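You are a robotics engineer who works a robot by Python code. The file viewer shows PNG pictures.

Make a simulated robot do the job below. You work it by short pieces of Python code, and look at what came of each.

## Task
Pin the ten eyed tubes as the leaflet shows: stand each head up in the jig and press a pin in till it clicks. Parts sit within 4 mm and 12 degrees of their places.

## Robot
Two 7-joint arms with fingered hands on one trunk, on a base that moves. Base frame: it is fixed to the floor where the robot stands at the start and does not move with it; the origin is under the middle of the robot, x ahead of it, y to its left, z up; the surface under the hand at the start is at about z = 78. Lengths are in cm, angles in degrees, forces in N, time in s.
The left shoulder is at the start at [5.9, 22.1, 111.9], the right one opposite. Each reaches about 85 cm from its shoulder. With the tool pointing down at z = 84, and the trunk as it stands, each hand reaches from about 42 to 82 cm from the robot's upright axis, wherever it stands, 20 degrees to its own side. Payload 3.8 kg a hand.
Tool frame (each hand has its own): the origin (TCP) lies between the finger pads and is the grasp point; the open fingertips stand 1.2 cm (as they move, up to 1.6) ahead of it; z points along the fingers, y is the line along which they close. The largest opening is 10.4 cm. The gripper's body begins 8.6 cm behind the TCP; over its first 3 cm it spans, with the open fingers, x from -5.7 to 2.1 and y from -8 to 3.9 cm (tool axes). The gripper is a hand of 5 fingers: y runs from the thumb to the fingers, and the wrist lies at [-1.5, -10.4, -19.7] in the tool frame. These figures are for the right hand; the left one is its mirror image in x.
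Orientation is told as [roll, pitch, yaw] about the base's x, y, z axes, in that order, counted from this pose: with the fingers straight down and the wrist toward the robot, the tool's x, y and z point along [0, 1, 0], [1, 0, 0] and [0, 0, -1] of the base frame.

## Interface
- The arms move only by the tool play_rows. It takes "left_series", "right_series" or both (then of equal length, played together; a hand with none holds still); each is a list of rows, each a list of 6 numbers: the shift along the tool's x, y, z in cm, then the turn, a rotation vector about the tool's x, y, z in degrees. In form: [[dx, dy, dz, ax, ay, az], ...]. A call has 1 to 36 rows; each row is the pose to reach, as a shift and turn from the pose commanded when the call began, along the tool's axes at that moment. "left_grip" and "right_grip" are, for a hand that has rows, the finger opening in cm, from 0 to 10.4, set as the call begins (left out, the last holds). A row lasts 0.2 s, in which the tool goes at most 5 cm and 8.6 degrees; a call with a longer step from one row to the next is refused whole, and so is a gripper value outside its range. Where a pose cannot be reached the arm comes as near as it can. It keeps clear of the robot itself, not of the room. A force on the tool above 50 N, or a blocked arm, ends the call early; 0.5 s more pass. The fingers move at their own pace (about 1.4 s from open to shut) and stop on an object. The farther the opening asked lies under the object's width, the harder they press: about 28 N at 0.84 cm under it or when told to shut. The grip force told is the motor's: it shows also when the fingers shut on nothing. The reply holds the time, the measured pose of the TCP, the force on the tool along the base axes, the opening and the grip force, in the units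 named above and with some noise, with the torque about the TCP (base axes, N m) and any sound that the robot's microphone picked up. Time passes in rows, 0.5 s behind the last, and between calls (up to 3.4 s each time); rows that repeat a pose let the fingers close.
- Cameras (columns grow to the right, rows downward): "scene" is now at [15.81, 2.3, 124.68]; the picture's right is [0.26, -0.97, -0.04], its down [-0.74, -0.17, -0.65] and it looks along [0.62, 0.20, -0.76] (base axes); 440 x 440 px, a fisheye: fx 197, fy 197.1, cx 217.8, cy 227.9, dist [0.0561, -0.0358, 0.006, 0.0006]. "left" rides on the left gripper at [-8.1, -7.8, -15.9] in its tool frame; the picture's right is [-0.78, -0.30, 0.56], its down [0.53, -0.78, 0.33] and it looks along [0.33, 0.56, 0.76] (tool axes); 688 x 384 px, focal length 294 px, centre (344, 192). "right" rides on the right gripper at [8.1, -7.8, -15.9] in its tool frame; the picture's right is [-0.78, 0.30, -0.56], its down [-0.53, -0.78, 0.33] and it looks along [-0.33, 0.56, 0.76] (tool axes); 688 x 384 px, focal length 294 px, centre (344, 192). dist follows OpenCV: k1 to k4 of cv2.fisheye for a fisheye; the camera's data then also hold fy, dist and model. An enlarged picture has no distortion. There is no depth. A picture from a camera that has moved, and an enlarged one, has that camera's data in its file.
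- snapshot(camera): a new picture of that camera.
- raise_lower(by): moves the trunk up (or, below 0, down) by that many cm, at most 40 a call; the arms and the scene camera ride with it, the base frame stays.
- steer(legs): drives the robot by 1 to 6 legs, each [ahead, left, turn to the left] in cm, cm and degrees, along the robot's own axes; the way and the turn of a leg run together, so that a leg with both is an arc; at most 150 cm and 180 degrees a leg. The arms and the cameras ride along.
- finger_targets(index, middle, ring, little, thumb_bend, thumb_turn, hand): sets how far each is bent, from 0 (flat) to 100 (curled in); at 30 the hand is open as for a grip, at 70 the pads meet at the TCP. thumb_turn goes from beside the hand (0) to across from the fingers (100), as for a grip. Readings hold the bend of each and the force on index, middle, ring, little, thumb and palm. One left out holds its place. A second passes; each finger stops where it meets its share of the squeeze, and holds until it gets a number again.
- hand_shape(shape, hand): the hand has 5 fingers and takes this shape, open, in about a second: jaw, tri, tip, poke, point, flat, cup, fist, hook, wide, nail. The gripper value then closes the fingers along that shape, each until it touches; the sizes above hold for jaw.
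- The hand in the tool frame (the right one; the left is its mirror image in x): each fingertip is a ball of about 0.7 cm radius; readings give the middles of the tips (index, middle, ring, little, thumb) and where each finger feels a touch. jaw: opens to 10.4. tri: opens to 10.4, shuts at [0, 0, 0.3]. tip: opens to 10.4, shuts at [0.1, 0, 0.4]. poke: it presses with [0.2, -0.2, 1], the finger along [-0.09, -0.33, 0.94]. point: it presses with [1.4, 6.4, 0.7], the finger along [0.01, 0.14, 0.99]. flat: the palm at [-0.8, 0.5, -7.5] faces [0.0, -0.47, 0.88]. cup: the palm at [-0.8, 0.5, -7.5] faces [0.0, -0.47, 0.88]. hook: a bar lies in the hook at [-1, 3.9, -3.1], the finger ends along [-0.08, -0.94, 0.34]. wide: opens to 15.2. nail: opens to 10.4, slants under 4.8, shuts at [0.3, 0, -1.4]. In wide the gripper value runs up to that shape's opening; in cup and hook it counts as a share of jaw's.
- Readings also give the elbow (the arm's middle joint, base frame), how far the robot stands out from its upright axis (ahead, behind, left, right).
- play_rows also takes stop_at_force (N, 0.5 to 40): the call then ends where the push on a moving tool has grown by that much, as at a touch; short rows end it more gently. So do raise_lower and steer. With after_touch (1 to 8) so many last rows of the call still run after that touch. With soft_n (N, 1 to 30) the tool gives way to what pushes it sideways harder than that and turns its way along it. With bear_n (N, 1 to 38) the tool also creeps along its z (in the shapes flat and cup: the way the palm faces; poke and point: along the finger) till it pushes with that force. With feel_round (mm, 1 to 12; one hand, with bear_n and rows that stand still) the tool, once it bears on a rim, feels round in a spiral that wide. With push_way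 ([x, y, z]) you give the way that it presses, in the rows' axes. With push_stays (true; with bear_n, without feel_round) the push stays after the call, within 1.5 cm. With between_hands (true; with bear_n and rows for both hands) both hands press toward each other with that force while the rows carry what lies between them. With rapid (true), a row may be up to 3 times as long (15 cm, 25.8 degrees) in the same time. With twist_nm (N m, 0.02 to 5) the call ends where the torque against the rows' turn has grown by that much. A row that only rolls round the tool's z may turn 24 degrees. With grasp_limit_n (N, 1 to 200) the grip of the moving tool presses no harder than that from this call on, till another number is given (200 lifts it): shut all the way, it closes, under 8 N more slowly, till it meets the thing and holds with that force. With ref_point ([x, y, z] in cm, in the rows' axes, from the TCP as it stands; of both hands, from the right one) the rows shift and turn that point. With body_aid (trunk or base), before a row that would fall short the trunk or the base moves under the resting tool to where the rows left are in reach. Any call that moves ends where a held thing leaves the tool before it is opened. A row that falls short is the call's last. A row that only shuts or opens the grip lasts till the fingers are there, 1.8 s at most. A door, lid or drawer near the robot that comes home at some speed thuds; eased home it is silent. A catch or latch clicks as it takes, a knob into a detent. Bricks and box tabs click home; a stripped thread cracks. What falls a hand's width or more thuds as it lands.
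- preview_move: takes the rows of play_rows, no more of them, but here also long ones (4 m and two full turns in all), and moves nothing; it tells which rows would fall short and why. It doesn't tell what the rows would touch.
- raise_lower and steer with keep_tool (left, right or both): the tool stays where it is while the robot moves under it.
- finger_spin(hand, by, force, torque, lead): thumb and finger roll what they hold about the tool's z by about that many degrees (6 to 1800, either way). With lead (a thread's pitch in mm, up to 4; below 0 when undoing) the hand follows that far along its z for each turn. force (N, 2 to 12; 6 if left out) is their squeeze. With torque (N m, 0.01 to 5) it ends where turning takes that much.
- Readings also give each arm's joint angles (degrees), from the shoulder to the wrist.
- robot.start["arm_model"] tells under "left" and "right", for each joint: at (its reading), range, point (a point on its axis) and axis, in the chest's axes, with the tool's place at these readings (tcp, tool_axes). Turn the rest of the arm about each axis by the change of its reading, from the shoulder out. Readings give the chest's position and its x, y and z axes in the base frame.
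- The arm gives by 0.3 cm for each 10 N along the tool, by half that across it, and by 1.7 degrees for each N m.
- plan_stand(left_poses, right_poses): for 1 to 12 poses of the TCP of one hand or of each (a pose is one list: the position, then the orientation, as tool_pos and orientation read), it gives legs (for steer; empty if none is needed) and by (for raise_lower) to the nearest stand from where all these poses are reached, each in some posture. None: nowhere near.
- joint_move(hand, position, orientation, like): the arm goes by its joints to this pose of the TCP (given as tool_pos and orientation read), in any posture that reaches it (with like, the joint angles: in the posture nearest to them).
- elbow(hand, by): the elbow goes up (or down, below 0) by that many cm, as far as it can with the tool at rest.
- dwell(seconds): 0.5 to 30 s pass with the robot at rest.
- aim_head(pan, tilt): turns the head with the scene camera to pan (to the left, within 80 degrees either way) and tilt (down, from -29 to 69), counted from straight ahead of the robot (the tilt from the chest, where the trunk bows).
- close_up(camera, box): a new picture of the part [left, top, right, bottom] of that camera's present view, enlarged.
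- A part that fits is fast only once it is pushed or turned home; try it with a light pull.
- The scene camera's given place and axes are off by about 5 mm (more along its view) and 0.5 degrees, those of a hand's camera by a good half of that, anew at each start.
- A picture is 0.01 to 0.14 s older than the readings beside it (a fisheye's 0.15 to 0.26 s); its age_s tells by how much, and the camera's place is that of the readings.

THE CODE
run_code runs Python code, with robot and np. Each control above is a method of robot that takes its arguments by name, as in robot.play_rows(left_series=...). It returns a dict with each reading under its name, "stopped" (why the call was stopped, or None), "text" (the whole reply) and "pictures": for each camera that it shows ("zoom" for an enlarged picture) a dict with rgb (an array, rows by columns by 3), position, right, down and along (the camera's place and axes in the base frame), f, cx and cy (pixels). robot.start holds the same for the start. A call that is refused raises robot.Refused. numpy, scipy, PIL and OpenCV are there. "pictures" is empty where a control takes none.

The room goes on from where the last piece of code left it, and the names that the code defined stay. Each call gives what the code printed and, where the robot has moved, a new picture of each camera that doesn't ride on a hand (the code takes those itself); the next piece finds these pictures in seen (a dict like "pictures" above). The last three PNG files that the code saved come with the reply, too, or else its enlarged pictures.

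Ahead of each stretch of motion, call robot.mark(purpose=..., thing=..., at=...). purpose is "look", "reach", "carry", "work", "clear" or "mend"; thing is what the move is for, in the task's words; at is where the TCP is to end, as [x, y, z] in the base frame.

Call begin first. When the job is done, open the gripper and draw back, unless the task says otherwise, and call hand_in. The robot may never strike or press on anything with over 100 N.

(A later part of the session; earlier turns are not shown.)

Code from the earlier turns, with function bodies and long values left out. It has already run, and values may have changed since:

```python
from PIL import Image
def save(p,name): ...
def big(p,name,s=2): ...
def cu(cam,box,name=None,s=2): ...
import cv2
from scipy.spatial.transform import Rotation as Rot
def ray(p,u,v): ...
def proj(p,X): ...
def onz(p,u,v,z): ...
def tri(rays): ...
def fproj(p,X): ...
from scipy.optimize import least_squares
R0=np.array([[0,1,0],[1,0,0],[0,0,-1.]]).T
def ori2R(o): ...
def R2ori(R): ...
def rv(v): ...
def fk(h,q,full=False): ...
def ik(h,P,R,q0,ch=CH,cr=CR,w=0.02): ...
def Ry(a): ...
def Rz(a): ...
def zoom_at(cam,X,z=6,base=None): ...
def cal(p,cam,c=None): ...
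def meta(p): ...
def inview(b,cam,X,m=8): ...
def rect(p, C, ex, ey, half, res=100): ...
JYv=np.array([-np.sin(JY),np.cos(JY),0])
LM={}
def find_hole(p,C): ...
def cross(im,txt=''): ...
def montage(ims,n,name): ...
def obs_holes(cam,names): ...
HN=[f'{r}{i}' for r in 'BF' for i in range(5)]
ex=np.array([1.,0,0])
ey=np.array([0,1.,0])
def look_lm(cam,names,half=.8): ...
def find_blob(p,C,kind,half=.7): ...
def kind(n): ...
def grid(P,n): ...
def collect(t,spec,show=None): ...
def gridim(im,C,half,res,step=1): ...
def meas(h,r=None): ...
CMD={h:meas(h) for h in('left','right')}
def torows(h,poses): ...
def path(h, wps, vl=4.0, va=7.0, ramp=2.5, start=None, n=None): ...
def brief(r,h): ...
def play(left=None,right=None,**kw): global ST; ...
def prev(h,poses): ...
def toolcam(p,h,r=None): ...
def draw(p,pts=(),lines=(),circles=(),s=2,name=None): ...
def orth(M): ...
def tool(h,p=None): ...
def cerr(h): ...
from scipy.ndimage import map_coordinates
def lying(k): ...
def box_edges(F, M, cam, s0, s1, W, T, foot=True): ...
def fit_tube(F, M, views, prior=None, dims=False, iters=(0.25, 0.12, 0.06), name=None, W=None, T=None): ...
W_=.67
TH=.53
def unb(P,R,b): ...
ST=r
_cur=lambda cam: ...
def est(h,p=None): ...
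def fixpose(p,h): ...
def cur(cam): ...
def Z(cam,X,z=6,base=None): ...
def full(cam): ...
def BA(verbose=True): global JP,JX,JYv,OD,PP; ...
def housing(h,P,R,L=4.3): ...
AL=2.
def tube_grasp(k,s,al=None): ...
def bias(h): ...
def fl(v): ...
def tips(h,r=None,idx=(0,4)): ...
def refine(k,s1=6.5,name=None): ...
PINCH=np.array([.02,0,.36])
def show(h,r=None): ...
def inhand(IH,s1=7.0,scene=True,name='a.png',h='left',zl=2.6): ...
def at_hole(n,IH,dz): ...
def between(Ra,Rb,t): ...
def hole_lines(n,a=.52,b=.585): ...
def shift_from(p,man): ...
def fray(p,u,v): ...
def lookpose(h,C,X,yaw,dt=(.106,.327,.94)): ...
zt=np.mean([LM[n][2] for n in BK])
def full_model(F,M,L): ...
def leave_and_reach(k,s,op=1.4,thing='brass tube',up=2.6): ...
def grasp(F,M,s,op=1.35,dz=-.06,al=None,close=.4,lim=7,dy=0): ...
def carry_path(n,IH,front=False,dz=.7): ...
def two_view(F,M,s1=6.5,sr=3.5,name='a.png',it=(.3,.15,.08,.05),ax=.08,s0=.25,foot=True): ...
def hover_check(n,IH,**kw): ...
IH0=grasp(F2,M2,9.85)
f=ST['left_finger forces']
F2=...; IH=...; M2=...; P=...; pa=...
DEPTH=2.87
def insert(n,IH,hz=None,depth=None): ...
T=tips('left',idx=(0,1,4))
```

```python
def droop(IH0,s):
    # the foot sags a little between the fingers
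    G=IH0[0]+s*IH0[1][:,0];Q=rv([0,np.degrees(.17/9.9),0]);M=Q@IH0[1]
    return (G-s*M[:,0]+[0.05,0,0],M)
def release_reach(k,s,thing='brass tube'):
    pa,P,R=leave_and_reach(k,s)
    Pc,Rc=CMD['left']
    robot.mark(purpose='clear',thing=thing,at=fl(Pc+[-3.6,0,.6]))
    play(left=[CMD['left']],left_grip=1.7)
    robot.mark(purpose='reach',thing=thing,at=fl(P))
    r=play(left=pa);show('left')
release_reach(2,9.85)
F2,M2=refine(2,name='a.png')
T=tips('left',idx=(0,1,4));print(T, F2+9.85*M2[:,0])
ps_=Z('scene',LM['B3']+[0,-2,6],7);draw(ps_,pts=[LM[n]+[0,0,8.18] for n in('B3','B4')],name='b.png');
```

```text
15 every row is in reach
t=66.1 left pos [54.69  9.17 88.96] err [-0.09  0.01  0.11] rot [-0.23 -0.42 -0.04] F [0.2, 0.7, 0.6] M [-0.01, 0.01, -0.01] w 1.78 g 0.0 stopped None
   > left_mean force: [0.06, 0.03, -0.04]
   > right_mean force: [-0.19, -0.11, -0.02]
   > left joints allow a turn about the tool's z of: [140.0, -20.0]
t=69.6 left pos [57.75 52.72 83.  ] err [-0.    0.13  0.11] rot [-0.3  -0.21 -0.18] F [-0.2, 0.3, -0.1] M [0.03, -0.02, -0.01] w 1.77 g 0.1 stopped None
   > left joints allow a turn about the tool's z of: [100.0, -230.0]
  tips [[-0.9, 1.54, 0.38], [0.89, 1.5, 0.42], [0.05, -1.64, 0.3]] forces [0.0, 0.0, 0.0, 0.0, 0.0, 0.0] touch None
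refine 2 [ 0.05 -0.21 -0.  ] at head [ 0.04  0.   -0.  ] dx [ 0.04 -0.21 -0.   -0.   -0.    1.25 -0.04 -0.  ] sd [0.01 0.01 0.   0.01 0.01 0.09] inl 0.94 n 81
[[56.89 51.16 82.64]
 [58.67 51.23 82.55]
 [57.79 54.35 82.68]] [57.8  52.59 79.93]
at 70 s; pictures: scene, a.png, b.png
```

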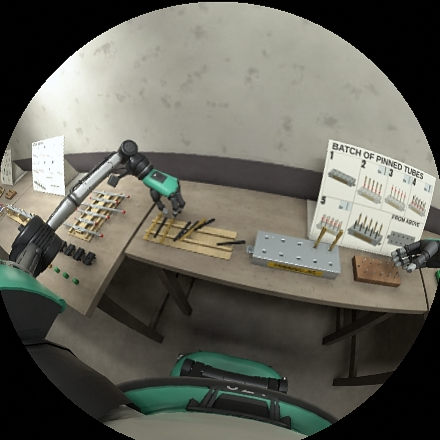

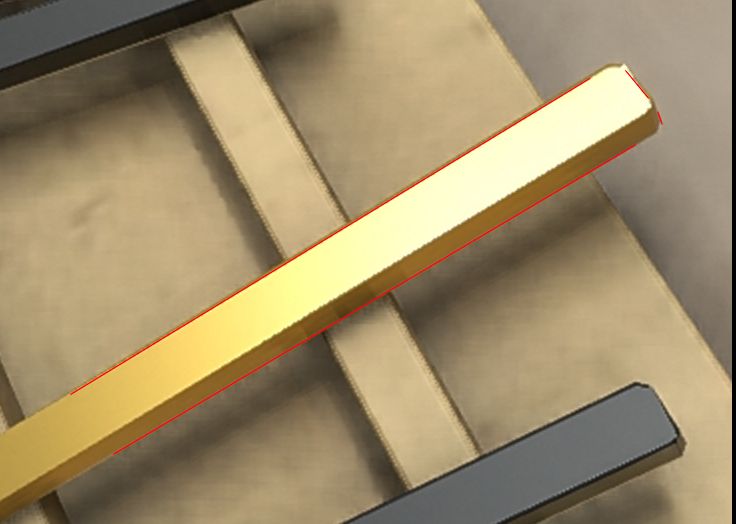

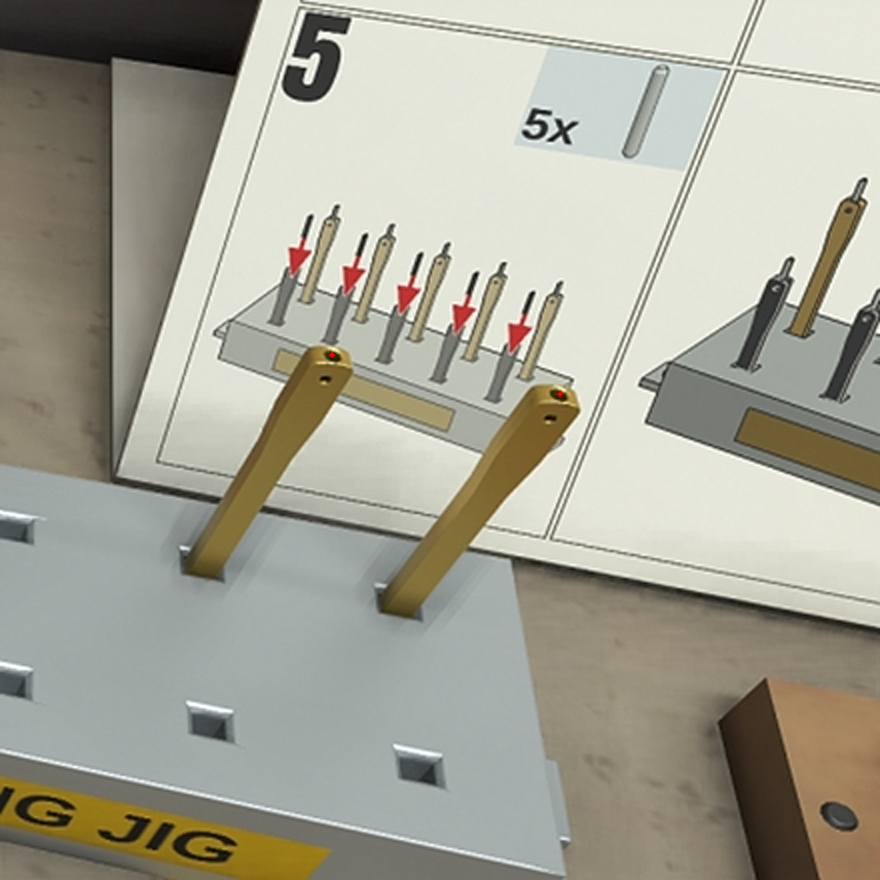

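```python
C=[53.6,52,zt-TH]
p=Z('left',C,2.2);im=rect(p,C,ex,ey,(4,7),90)[0];Image.fromarray(gridim(im,C,(4,7),90)).save('a.png')
C=[54.5,46,zt-TH]
p=Z('scene',C,4);im=rect(p,C,ex,ey,(9,16),45)[0];Image.fromarray(gridim(im,C,(9,16),45)).save('b.png')
```

```text
at 70 s; pictures: a.png, b.png
```

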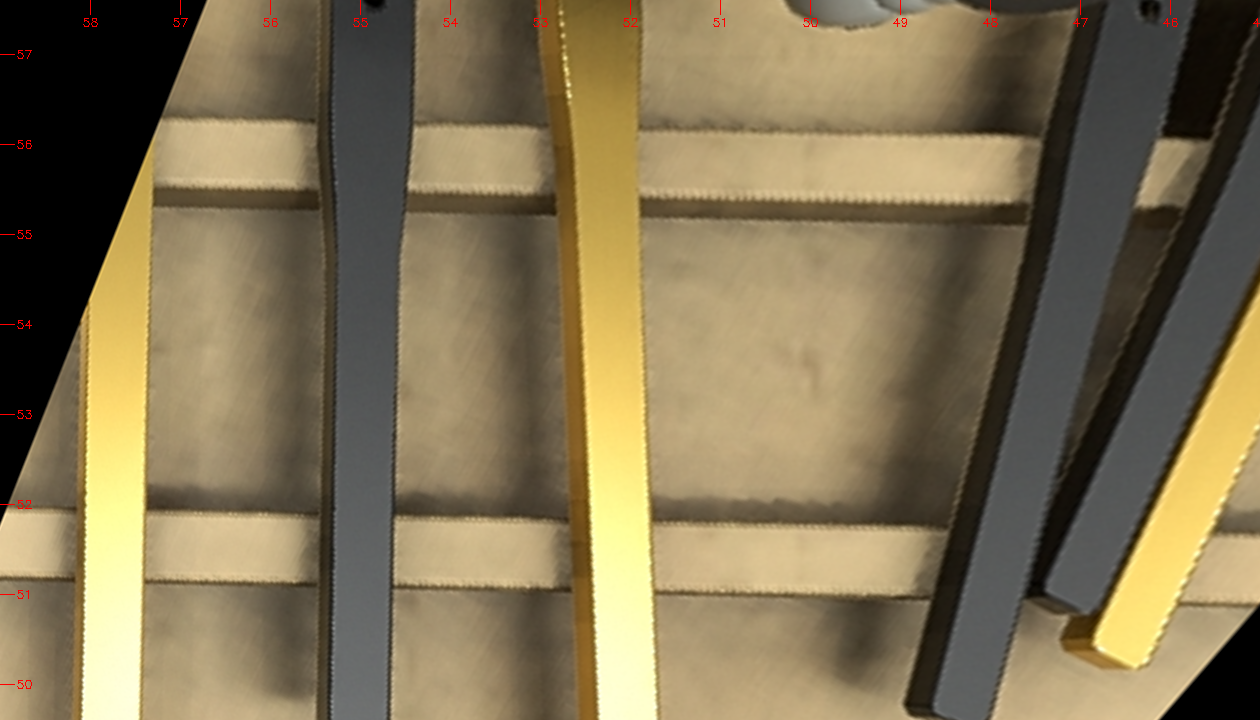

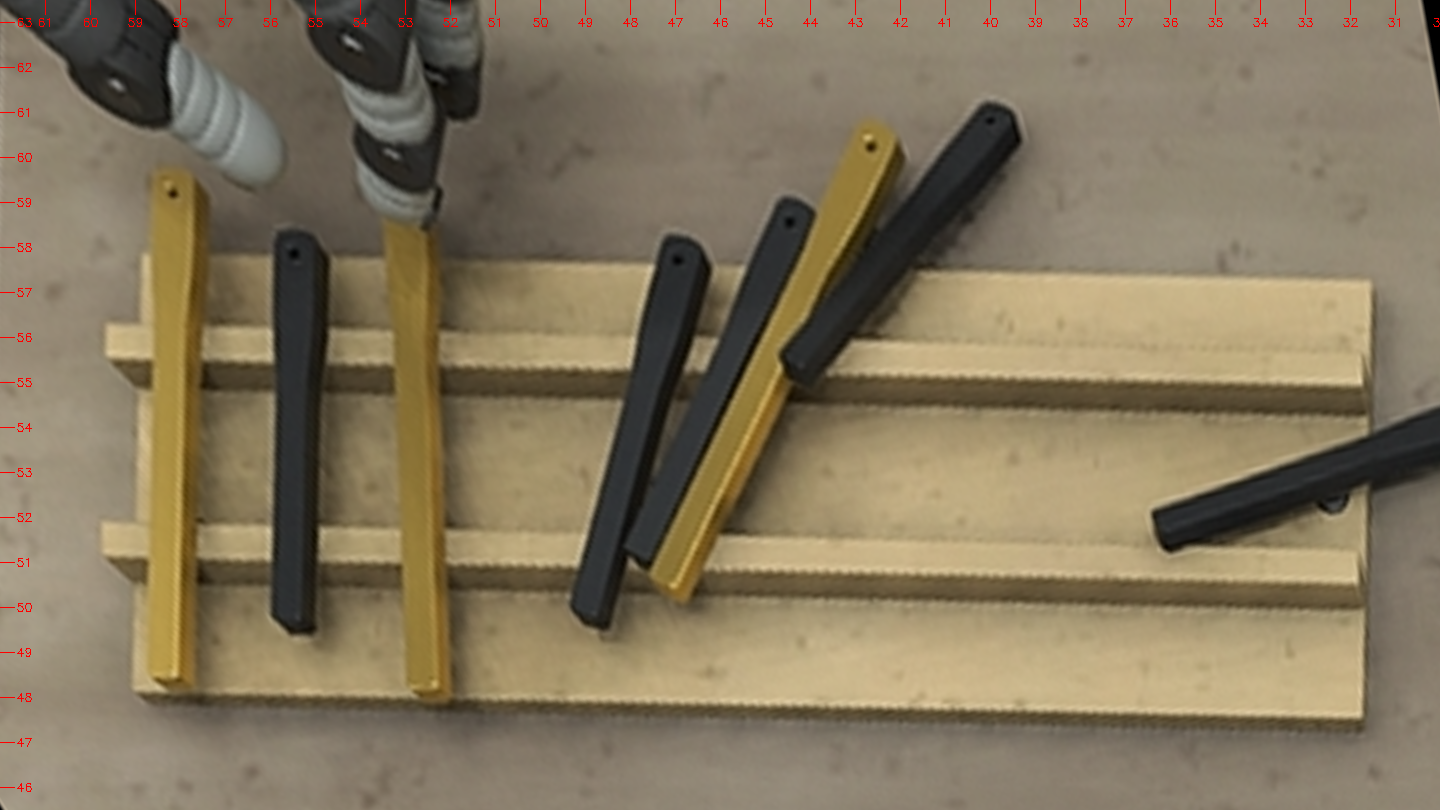

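```python
def grasp(F,M,s,op=1.35,dz=-.06,al=None,close=.4,lim=7,dy=0,via=None):
    al=AL if al is None else al
    R=M@Ry(al)@Rz(-90)@R0;P=F+s*M[:,0]+dy*M[:,1]+dz*M[:,2]-R@PINCH
    Pc,Rc=unb(P,R,bias('left'))
    if via:
        play(left=path('left',[(Pc+[0,0,via],Rc)],vl=2.2),left_grip=op)
        Pc,Rc=unb(P,R,bias('left'))
    r=play(left=path('left',[(Pc,Rc)],vl=1.3),stop_at_force=4,left_grip=op);show('left')
    if r['stopped']: return None
    r=play(left=[CMD['left']],left_grip=close,grasp_limit_n=lim);show('left')
    Pg,Rg=est('left');IH0=(Rg.T@(F-Pg),Rg.T@M);print('  IH0',IH0[0],IH0[1][:,0])
    return IH0
robot.mark(purpose='reach',thing='brass tube',at=fl(F2+5.6*M2[:,0]+[0,0,.3]))
IH0=grasp(F2,M2,5.6,op=1.25,close=.15,via=1.8)
T=tips('left',idx=(0,1,4));print(T)
draw(Z('left',T.mean(0),2.5),name='a.png');
```

```text
t=71.3 left pos [53.5  52.41 82.06] err [-0.02  0.12  0.12] rot [-0.   -0.38  0.12] F [0.2, 0.3, 0.2] M [0.02, -0.02, 0.0] w 1.15 g 0.0 stopped None
   > left joints allow a turn about the tool's z of: [120.0, -210.0]
t=73.4 left pos [53.43 52.29 80.21] err [-0.15 -0.07  0.06] rot [ 0.23 -0.42  0.23] F [0.4, 1.1, 0.1] M [-0.03, -0.01, 0.0] w 1.15 g 0.1 stopped None
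   > left joints allow a turn about the tool's z of: [120.0, -210.0]
  tips [[-0.88, 1.35, 0.46], [0.91, 1.4, 0.4], [0.02, -1.35, 0.3]] forces [0.0, 0.0, 0.1, 0.1, 0.1, 0.0] touch None
t=74.4 left pos [53.46 52.27 80.17] err [-0.12 -0.09  0.02] rot [ 0.22 -0.22  0.33] F [0.1, 0.7, 0.2] M [-0.01, -0.03, 0.0] w 0.21 g 6.8 stopped None
   > left_mean force: [-0.11, -0.1, 0.2]
   > right_mean force: [0.15, 0.13, -0.24]
   > left joints allow a turn about the tool's z of: [120.0, -210.0]
  tips [[-0.86, 0.92, 0.34], [0.75, 0.88, 0.42], [0.02, -0.72, 0.24]] forces [3.2, 3.5, 0.0, 0.0, 6.6, 0.1] touch [[-0.91, 0.38, 0.36], [0.8, 0.43, 0.41], None, None, [-0.05, -0.25, 0.24]]
  IH0 [-5.51 -0.12  0.43] [ 1.    0.   -0.04]
[[52.64 51.36 79.85]
 [54.25 51.47 79.71]
 [53.45 53.03 79.93]]
at 74 s; pictures: scene, a.png
```

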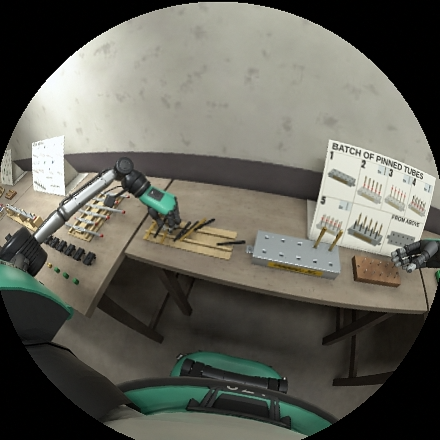

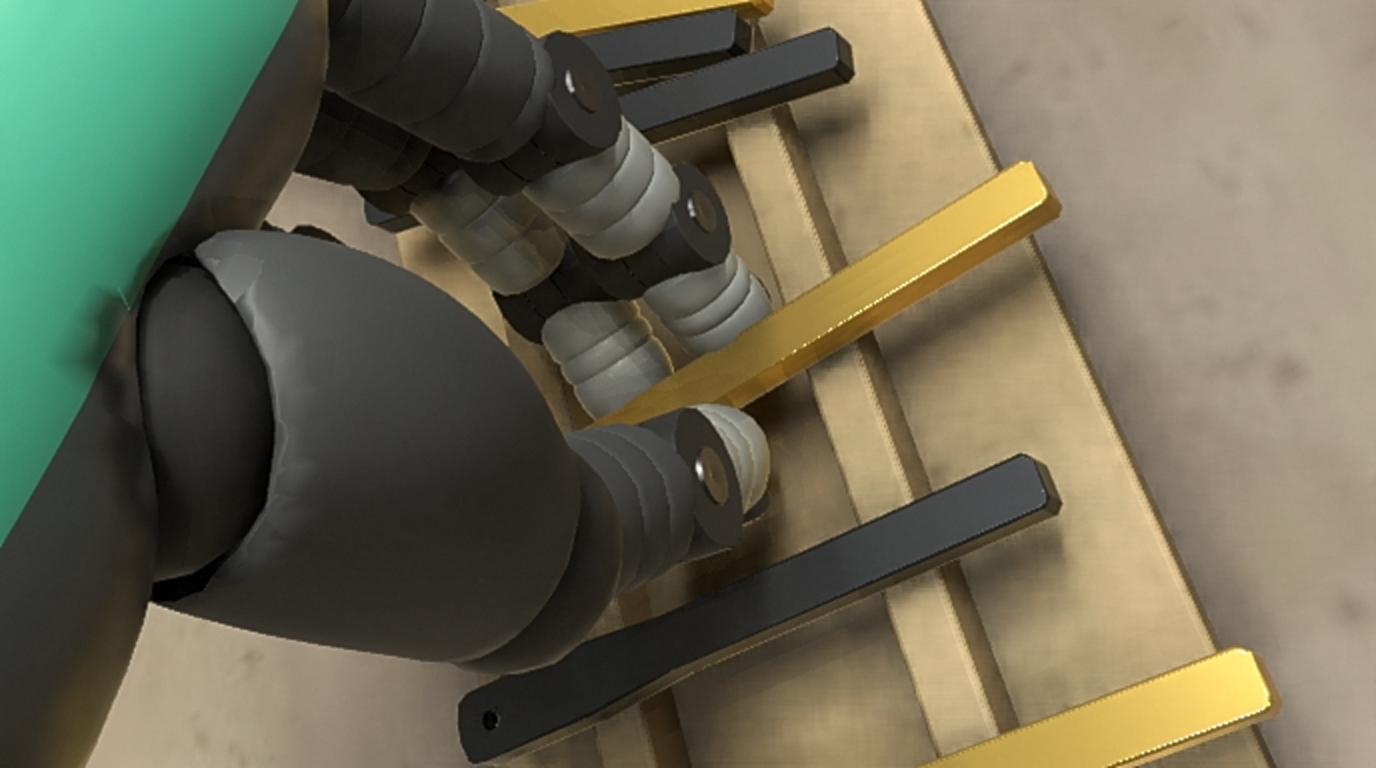

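```python
def inhand(IH,s1=7.0,scene=True,name='a.png',h='left',zl=2.6,it=(.4,.2,.1,.05),roll=1.5):
    P,R=est(h);F=P+R@IH[0];M=R@IH[1]
    sg=-(M.T@(F-P))[0];G=F+sg*M[:,0]
    views=[(Z(h,F+(s1/2)*M[:,0],zl),.25,s1,False)]
    if scene: views.append((Z('scene',F+2*M[:,0],10),.25,min(s1,5),False))
    pr=lambda F_,M_: np.r_[M.T@(F_+sg*M_[:,0]-G)/[.03,.15,.15],np.degrees(Rot.from_matrix(M.T@M_).as_rotvec())/[roll,3,3]]
    F2,M2,w,t,info=fit_tube(F,M,views,iters=it,name=name,prior=pr)
    print('inhand',info);IH2=(R.T@(F2-P),R.T@M2);print('  foot in tool',IH2[0],'axis',IH2[1][:,0].round(3).tolist(),'at pinch',IH2[0]+sg*IH2[1][:,0])
    return IH2
IH1=inhand(IH0,s1=3.8,zl=4,roll=8)
big(Z('scene',T.mean(0),12),'b.png')
```

```text
inhand dx [ 0.   -0.09  0.39 -2.45  1.95  0.32 -0.   -0.  ] sd [0.03 0.01 0.01 1.54 0.25 0.14] inl 0.98 n 84
  foot in tool [-5.52 -0.04  0.04] axis [1.0, -0.001, -0.002] at pinch [ 0.   -0.04  0.03]
at 74 s; pictures: a.png, b.png
```

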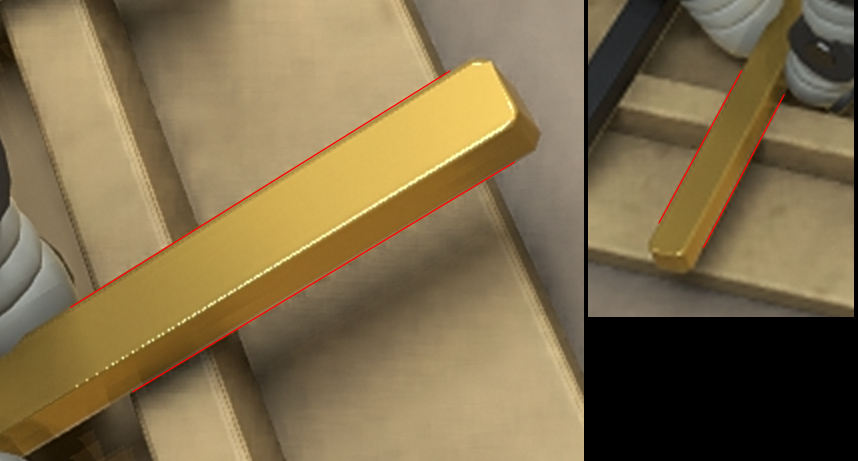

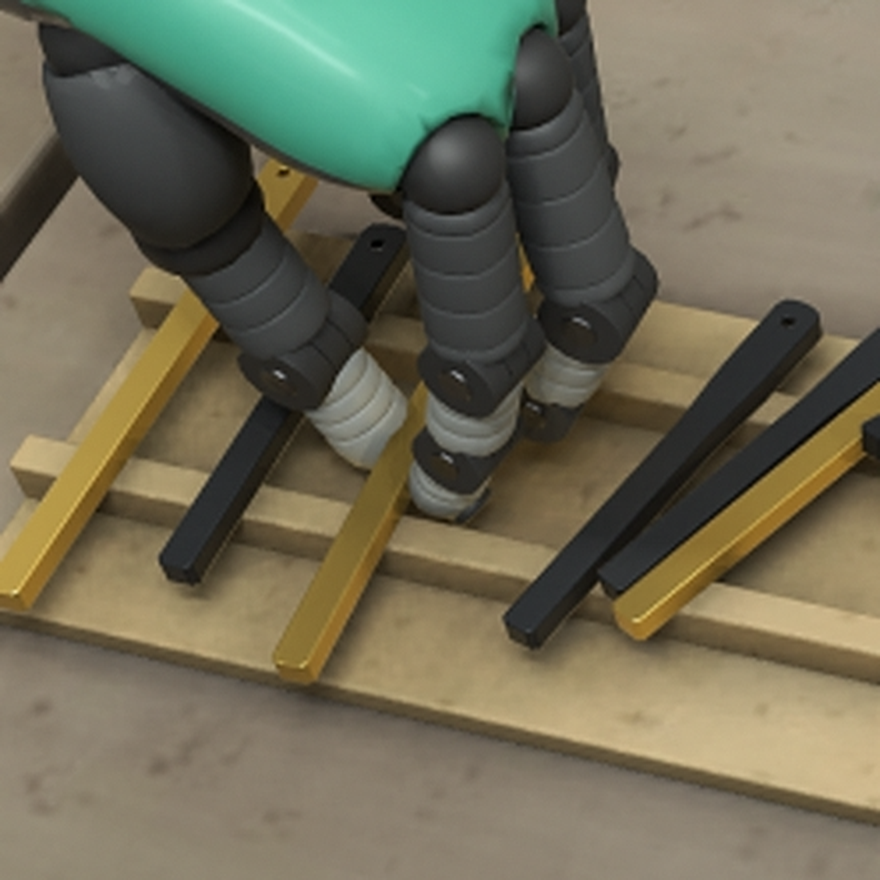

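```python
def roll_of(p,F,M,s0=.6,s1=3.5,plot=None):
    # cross profile of the shank: outer edges and the inner edge give the roll
    c=M.T@(p['position']-F);out=[];prof=[]
    im=np.asarray(p['rgb']).astype(np.float32)
    d=np.array([0,c[1],c[2]]);d/=np.linalg.norm(d);t=np.array([0,-d[2],d[1]])
    o=np.arange(-.6,.6,.004)
    for s in np.linspace(s0,s1,25):
        uv=proj(p,F+(np.array([s,0,0])+o[:,None]*t)@M.T)
        prof.append(np.stack([map_coordinates(im[...,k],[uv[:,1]-.5,uv[:,0]-.5],order=1,mode='nearest') for k in range(3)],1))
    prof=np.array(prof);g=np.median(np.linalg.norm(np.gradient(cv2.GaussianBlur(prof,(0,0),sigmaX=2,sigmaY=.1),axis=1),axis=2),0)
    ang=np.arctan2(abs(c[1]),abs(c[2]));sw,sn=np.sign(c[1]),np.sign(c[2])
    inner=np.array([0,sw*W_/2,sn*TH/2])@t;half=(W_*np.cos(ang)+TH*np.sin(ang))/2
    if plot is not None: plot.append(cv2.resize(prof.astype(np.uint8),(600,150),interpolation=cv2.INTER_NEAREST))
    def pk(x0,w):
        m=np.abs(o-x0)<w;gg=np.clip(g[m]-.5*g[m].max(),0,None);return (o[m]*gg).sum()/gg.sum()
    e0,e1,ei=pk(-half,.07),pk(half,.07),pk(inner,.13)
    a,b=(ei-e0,e1-ei) if inner>0 else (e1-ei,ei-e0)
    ang2=np.arctan2(b/TH,a/W_)
    print('  face %.3f side %.3f seen at %.1f model %.1f'%(a,b,np.degrees(ang2),np.degrees(ang)))
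    # roll about the tube's axis that makes the model's angle match
    return np.degrees(ang2-ang)*sw*sn
pl=[]
P,R=est('left');F=P+R@IH1[0];M=R@IH1[1]
dr=roll_of(Z('left',F+2*M[:,0],6),F,M,plot=pl);print('held',dr)
for k in(0,1):
    Fk,Mk=refine(k,s1=4);print(k,roll_of(Z('left',Fk+2*Mk[:,0],6),Fk,Mk,plot=pl))
montage(pl,1,'a.png')
```

```text
face 0.558 side 0.247 seen at 29.2 model 23.9
held 5.298616331810406
refine 0 [ 0.15 -0.09  0.  ] at head [ 0.15 -0.1   0.  ] dx [ 0.16 -0.09  0.    0.   -0.   -0.08  0.    0.  ] sd [0.01 0.01 0.   0.01 0.01 0.14] inl 1.00 n 51
  face 0.637 side 0.064 seen at 7.2 model 7.0
0 0.19970556214433383
refine 1 [ 0.05 -0.12 -0.  ] at head [ 0.05 -0.06 -0.  ] dx [ 0.05 -0.12 -0.   -0.    0.    0.36 -0.   -0.  ] sd [0.01 0.01 0.   0.01 0.01 0.17] inl 1.00 n 48
  face 0.656 side 0.126 seen at 13.7 model 16.0
1 -2.3681810970395243
at 74 s; pictures: a.png
```

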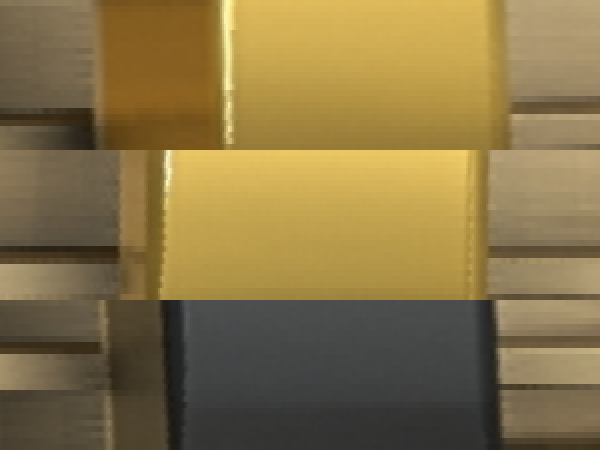

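```python
IH1=(IH1[0],IH1[1]@rv([dr,0,0]))
pa,P,R=carry_path('B2',IH1)
V,_=housing('left',P-[0,0,3.6],R,1.3);print('housing max x',V[:,0].max(),'min z',V[:,2].min())
robot.mark(purpose='carry',thing='brass tube',at=fl(P-[0,0,3.6]))
r=play(left=pa);show('left')
def foot_height(F,M,p=None):
    # axial place of the foot from the profile along the tube's middle in the left camera
    p=p or Z('left',F,6);im=np.asarray(p['rgb']).astype(np.float32);o=np.arange(-.6,.6,.005);g=0
    c=M.T@(p['position']-F)
    for w in(-.12,0,.12):
        uv=proj(p,F+(np.c_[o,np.full_like(o,w),np.full_like(o,np.sign(c[2])*TH/2)])@M.T)
        g=g+np.stack([map_coordinates(im[...,k],[uv[:,1]-.5,uv[:,0]-.5],order=1,mode='nearest') for k in range(3)],1)/3
    ref=np.median(g[o>.4],0);d=np.linalg.norm(g-ref,axis=1);k=np.nonzero(d>max(35,.4*d.max()))[0]
    return o[k[-1]] if len(k) else None
def hover_check(n,IH,**kw):
    P,R=est('left')
    F2,M2,IH2=two_view(P+R@IH[0],R@IH[1],name='b.png',foot=False,ax=.02,**kw)
    ds=foot_height(F2,M2);print('axial',ds)
    if ds is not None and abs(ds)<.45: F2=F2+ds*M2[:,0];IH2=(IH2[0]+ds*IH2[1][:,0],IH2[1])
    dr=roll_of(Z('left',F2+1.6*M2[:,0],6),F2,M2,.5,2.6);print('roll',dr)
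    print('foot-hole',F2-LM[n],'axis',M2[:,0].round(3).tolist(),'yaw',np.degrees(np.arctan2(-M2[0,1],M2[1,1])).round(1),'in tool',IH2[0])
    ln=sum([hole_lines(m) for m in HN],[])
    V=[F2+M2@[0,a*W_/2,b*TH/2] for a,b in((1,1),(1,-1),(-1,-1),(-1,1))];ln+=[(V[i],V[(i+1)%4]) for i in range(4)]
    montage([draw(Z('left',LM[n],6),lines=ln,s=1),draw(Z('right',LM[n],6),lines=ln,s=1)],2,'c.png')
    return F2,M2,IH2,dr
F2,M2,IH,dr=hover_check('B2',IH1,s1=3.8,sr=2.0)
```

```text
16 every row is in reach min foot z over jig 83.98 over rack 83.76
housing max x 40.86785363473126 min z 74.13093105792022
t=78.0 left pos [54.92 13.73 88.13] err [-0.21  0.08 -0.15] rot [ 0.04 -0.42  0.04] F [-0.3, -0.5, 0.0] M [0.01, -0.02, 0.04] w 0.24 g 6.7 stopped None
   > left joints allow a turn about the tool's z of: [130.0, -20.0]
  tips [[-0.86, 0.92, 0.34], [0.87, 0.91, 0.42], [0.02, -0.72, 0.24]] forces [3.3, 3.3, 0.0, 0.0, 6.7, 0.0] touch [[-0.85, 0.39, 0.42], [0.96, 0.36, 0.44], None, None, [0.02, -0.32, 0.28]]
dx [ 0.    0.22  0.02 -5.66 -1.63 -0.84 -0.   -0.  ] sd [0.02 0.01 0.01 0.83 0.6  0.38] inl 0.92 n 52
axial None
  face 0.566 side 0.247 seen at 28.9 model 22.8
roll 6.0993190169834435
foot-hole [-0.16  0.25  0.58] axis [-0.035, -0.014, 0.999] yaw -6.9 in tool [-5.51 -0.25  0.01]
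at 78 s; pictures: scene, b.png, c.png
```

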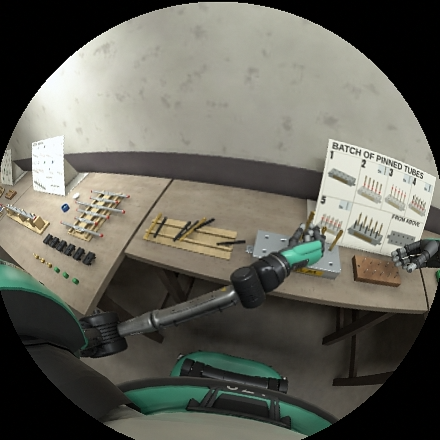

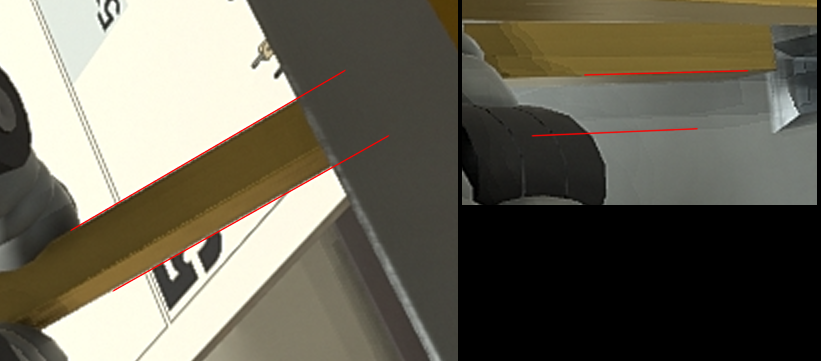

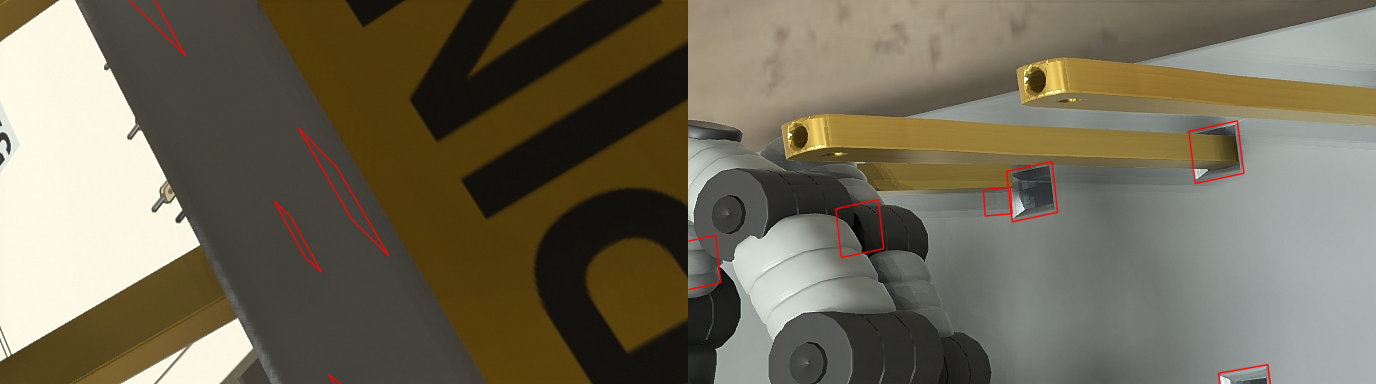

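```python
P,R=est('left');top=P+R@np.array([5.5,0,.2])
ps_=Z('scene',top,14);pr_=Z('right',top,6);pf_=Z('right',LM['B2']+[0,0,1.5],6)
big(ps_,'a.png');big(pr_,'b.png');draw(pf_,lines=hole_lines('B2'),s=2,name='c.png');
```

```text
at 78 s; pictures: a.png, b.png, c.png
```

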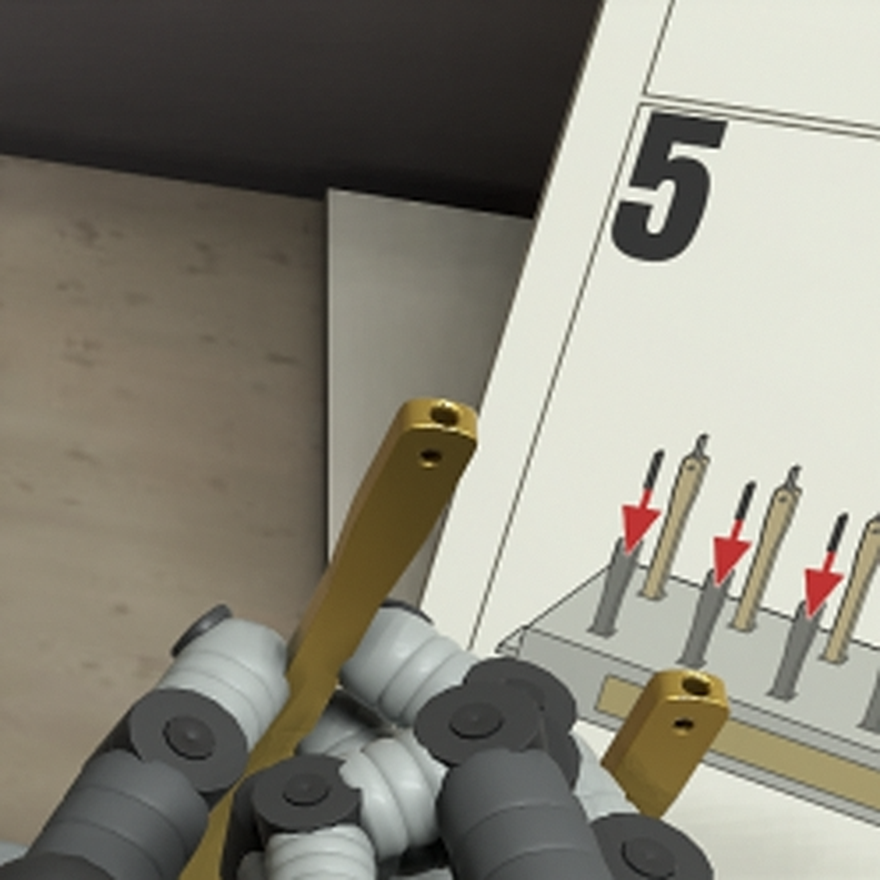

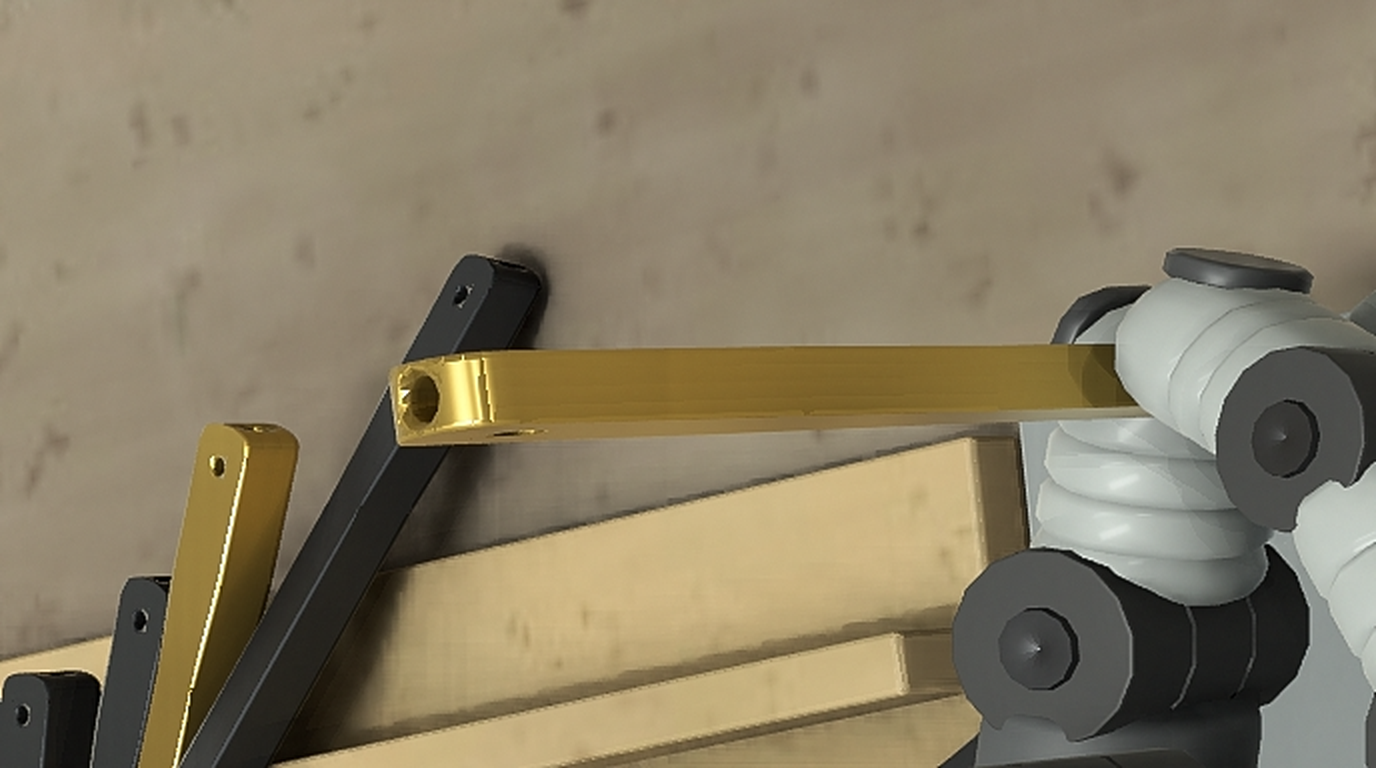

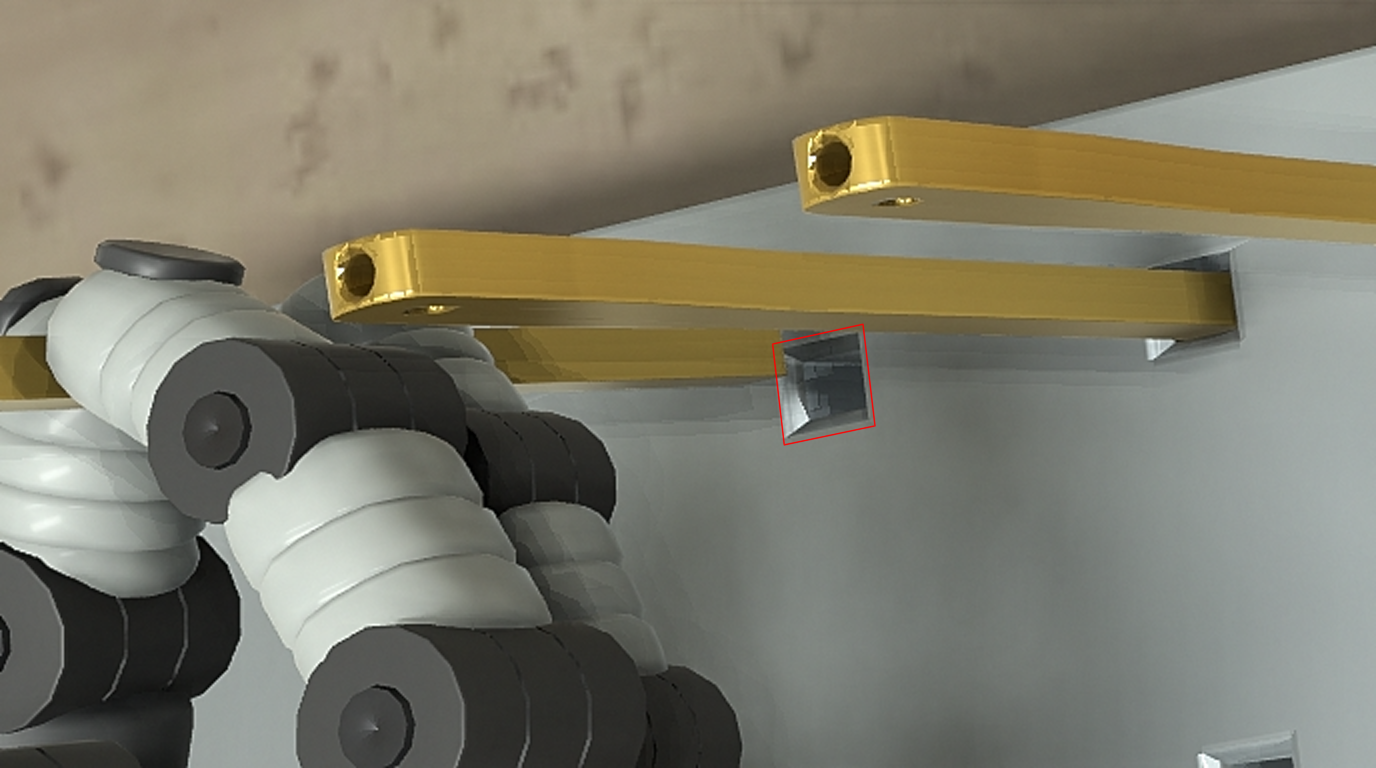

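```python
LB,LK=11.05,8.45
def wprof(s,L): return np.interp(s,[0,L-3.3,L-1.95,L],[W_,W_,.9,.9])
def fit2(F,M,L,views,prior,iters=(.3,.15,.08,.05),name=None,pts=()):
    # views: (picture, s0, s1, which) ; which: None or +-1 = only the silhouette edge on that thickness side
    F0,M0=np.array(F),np.array(M);x=np.zeros(6)
    ims=[cv2.GaussianBlur(np.asarray(v[0]['rgb']).astype(np.float32),(0,0),.7) for v in views]
    st=lambda x:(F0+M0@x[:3],M0@rv(x[3:6]))
    def w3(x,Lc): F,M=st(x);return F+Lc@M.T
    def edges(p,s0,s1,wh):
        F,M=st(x);c=M.T@(p['position']-F);E=[];ss=np.linspace(s0,s1,int(max(4,(s1-s0)*7)))
        for sw in(-1,1):
            for sn in(-1,1):
                if (sw*c[1]>W_/2)!=(sn*c[2]>TH/2) and (wh is None or wh==sn): E.append(np.c_[ss,sw*(wprof(ss,L)/2-.005),np.full_like(ss,sn*(TH/2-.005))])
        return E
    for rng in iters:
        D=[]
        for (p,s0,s1,wh),im in zip(views,ims):
            F,M=st(x);Ls=[];Ns=[];Us=[];H,Wd=im.shape[:2]
            mid=F+M[:,0]*(s0+s1)/2
            for Lc in edges(p,s0,s1,wh):
                uv=proj(p,w3(x,Lc));d=uv[-1]-uv[0];d/=np.linalg.norm(d);nn=np.array([-d[1],d[0]])
                if (uv.mean(0)-proj(p,mid))@nn<0: nn=-nn
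                v=np.cross(M[:,0],mid-p['position']);v/=np.linalg.norm(v);sc=abs((proj(p,mid+.1*v)-proj(p,mid))@nn)*10
                o=np.arange(-max(rng*sc,2.),max(rng*sc,2.)+.01,.25)
                for l,u in zip(Lc,uv):
                    if not(6<u[0]<Wd-6 and 6<u[1]<H-6): continue
                    g=0
                    for a in(-1.5,0,1.5):
                        q=u+a*d+o[:,None]*nn
                        g=g+np.stack([map_coordinates(im[...,c],[q[:,1]-.5,q[:,0]-.5],order=1,mode='nearest') for c in range(3)],1)/3
                    gr=np.linalg.norm(np.gradient(g,axis=0),axis=1)*4
                    pk=[i for i in range(1,len(o)-1) if gr[i]>=gr[i-1] and gr[i]>=gr[i+1] and gr[i]>max(5,.45*gr.max())]
                    if pk: Ls.append(l);Ns.append(nn);Us.append(u+o[pk[-1]]*nn)
            if Ls: D.append((p,np.array(Ls),np.array(Ns),np.array(Us),max(.015*sc,.4)*(2 if p['cam']=='scene' else 1)))
        def res(x):
            r=[((proj(p,w3(x,Lc))-U)*N).sum(1)/sg/1.5 for p,Lc,N,U,sg in D]
            r+=[(proj(p,w3(x,np.array(lc,float)))-np.array(uv))/sg for p,lc,uv,sg in pts]
            return np.r_[np.concatenate(r),prior(*st(x))]
        s=least_squares(res,x,loss='cauchy',f_scale=2);x=s.x
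    F,M=st(x);sd=np.sqrt(np.diag(np.linalg.inv(s.jac.T@s.jac)));rr=s.fun[:sum(len(d[1]) for d in D)]
    print(f'fit dx {x} sd {sd} inl {np.mean(np.abs(rr)<1.5):.2f} n {len(rr)}')
    if name:
        out=[]
        for p,s0,s1,wh in views:
            ln=[]
            for Lc in edges(p,s0,s1,wh):
                V=w3(x,Lc);ln+=list(zip(V[:-1],V[1:]))
            im=draw(p,lines=ln,s=2,pts=[F+L*M[:,0],F]);uv=proj(p,np.array(ln).reshape(-1,3))*2
            lo=np.maximum(uv.min(0)-90,0).astype(int);hi=(uv.max(0)+90).astype(int)
            o=im[lo[1]:hi[1],lo[0]:hi[0]];k=min(1,700/o.shape[1],420/o.shape[0]);out.append(cv2.resize(o,None,fx=k,fy=k,interpolation=cv2.INTER_AREA))
        montage(out,2,name)
    return F,M
Hh,e_=tri([ray(ps_,444/2,411/2),ray(pr_,418/2,397/2)]);print('top',Hh-LM['B2'],e_)
Fg=onz(pf_,785/2,375/2,Hh[2]-LB)+[.265,.335,0];print('foot guess',Fg-LM['B2'])
u=(Hh-Fg)/np.linalg.norm(Hh-Fg);w=JYv-u*(JYv@u);w/=np.linalg.norm(w);M=np.stack([u,w,np.cross(u,w)],1)
def prior_of(F,M,sig=(.05,.3,.3),rs=(1.5,3,3),s=0):
    return lambda F_,M_: np.r_[M.T@(F_+s*M_[:,0]-F-s*M[:,0])/sig,np.degrees(Rot.from_matrix(M.T@M_).as_rotvec())/rs]
views=[(Z('left',Fg+3*u,4),1.3,3.8,None),(Z('right',Fg+9*u,6),7.2,10.5,None),(Z('scene',Fg+9*u,12),7.4,10.5,None),(pf_,.3,2.4,1)]
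F2,M2=fit2(Fg,M,LB,views,prior_of(Fg,M),iters=(.15,.08,.05),name='a.png')
P,R=est('left');IH=(R.T@(F2-P),R.T@M2)
print('foot-hole',F2-LM['B2'],'top',F2+LB*M2[:,0]-LM['B2'],'axis',M2[:,0].round(3).tolist(),'yaw',np.degrees(np.arctan2(-M2[0,1],M2[1,1])).round(1),'in tool',IH[0],IH[0]+5.5*IH[1][:,0])
print(roll_of(Z('left',F2+2.5*M2[:,0],6),F2,M2,1.4,3.6))
```

```text
top [ 0.   -0.18 11.96] [0.226, 0.226]
foot guess [ 0.25 -0.2   0.91]
fit dx [ 0.    0.15 -0.03  0.43 -0.88  0.01] sd [0.05 0.01 0.01 0.52 0.06 0.08] inl 0.98 n 130
foot-hole [ 0.28 -0.05  0.92] top [-0.13 -0.03 11.96] axis [-0.038, 0.002, 0.999] yaw -0.8 in tool [-5.18  0.02  0.47] [0.32 0.01 0.28]
  face 0.590 side 0.247 seen at 27.9 model 29.0
-1.154545572149739
at 78 s; pictures: a.png
```

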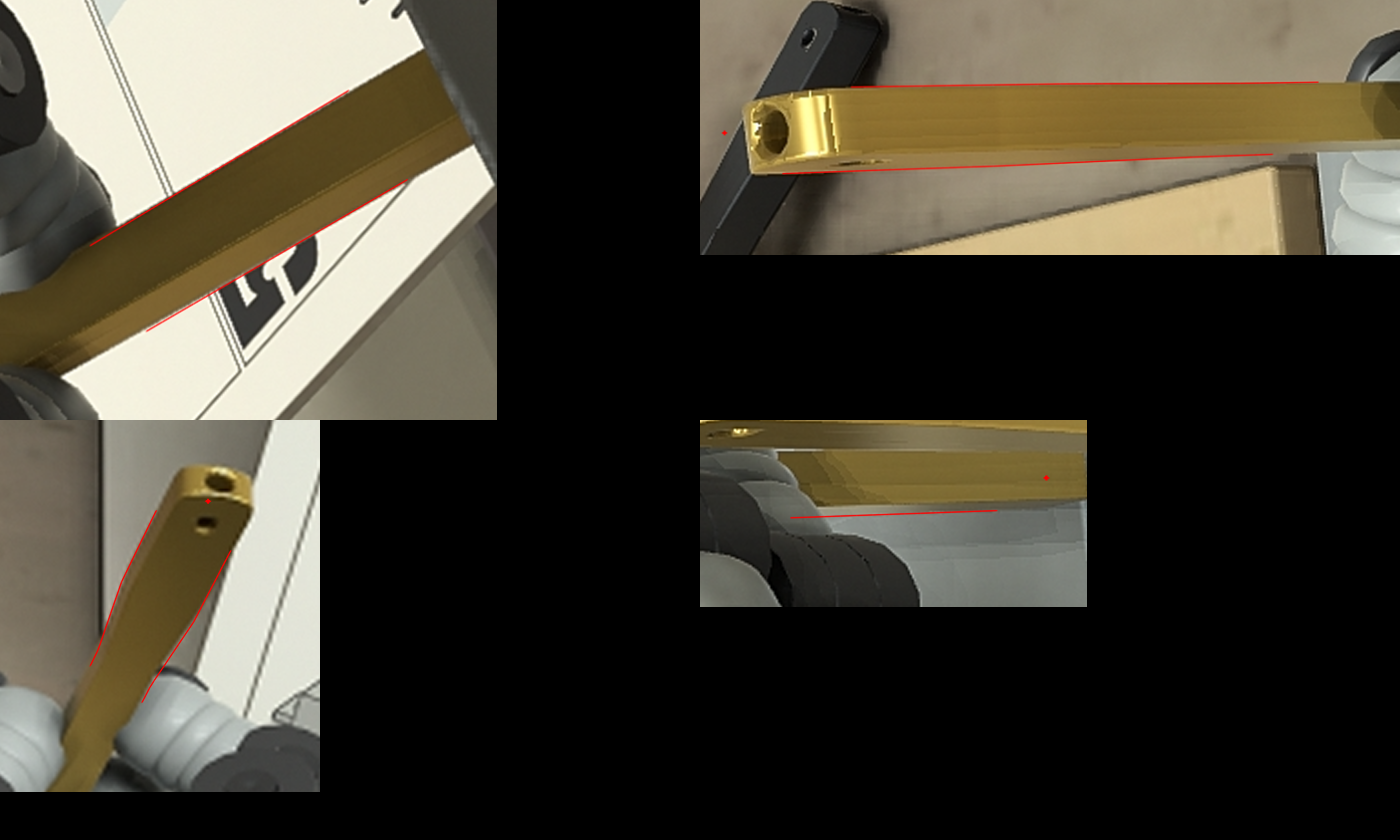

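```python
dep=insert('B2',IH,hz=.62)
T=tips('left',idx=(0,1,4))
montage([draw(Z('right',LM['B2'],6),s=1),draw(Z('right',LM['B2']+[0,0,8.18],6),pts=[LM['B2']+[0,0,8.18]],s=1)],2,'c.png')
```

```text
correction [-0.09  0.04  0.01] [ 0.14  2.17 -0.43]
t=80.6 left pos [54.95 13.64 84.81] err [-0.09 -0.05  0.  ] rot [-0.15 -0.28 -0.02] F [0.5, -0.3, -0.2] M [0.01, 0.01, 0.01] w 0.19 g 7.0 stopped None
   > left joints allow a turn about the tool's z of: [140.0, -20.0]
  tips [[-0.86, 0.92, 0.34], [0.87, 0.91, 0.42], [0.0, -0.92, 0.27]] forces [3.5, 3.2, 0.0, 0.0, 6.9, 0.1] touch [[-0.84, 0.39, 0.36], [0.93, 0.37, 0.47], None, None, [0.08, -0.35, 0.25]]
  depth 2.74
at 81 s; pictures: scene, c.png
```

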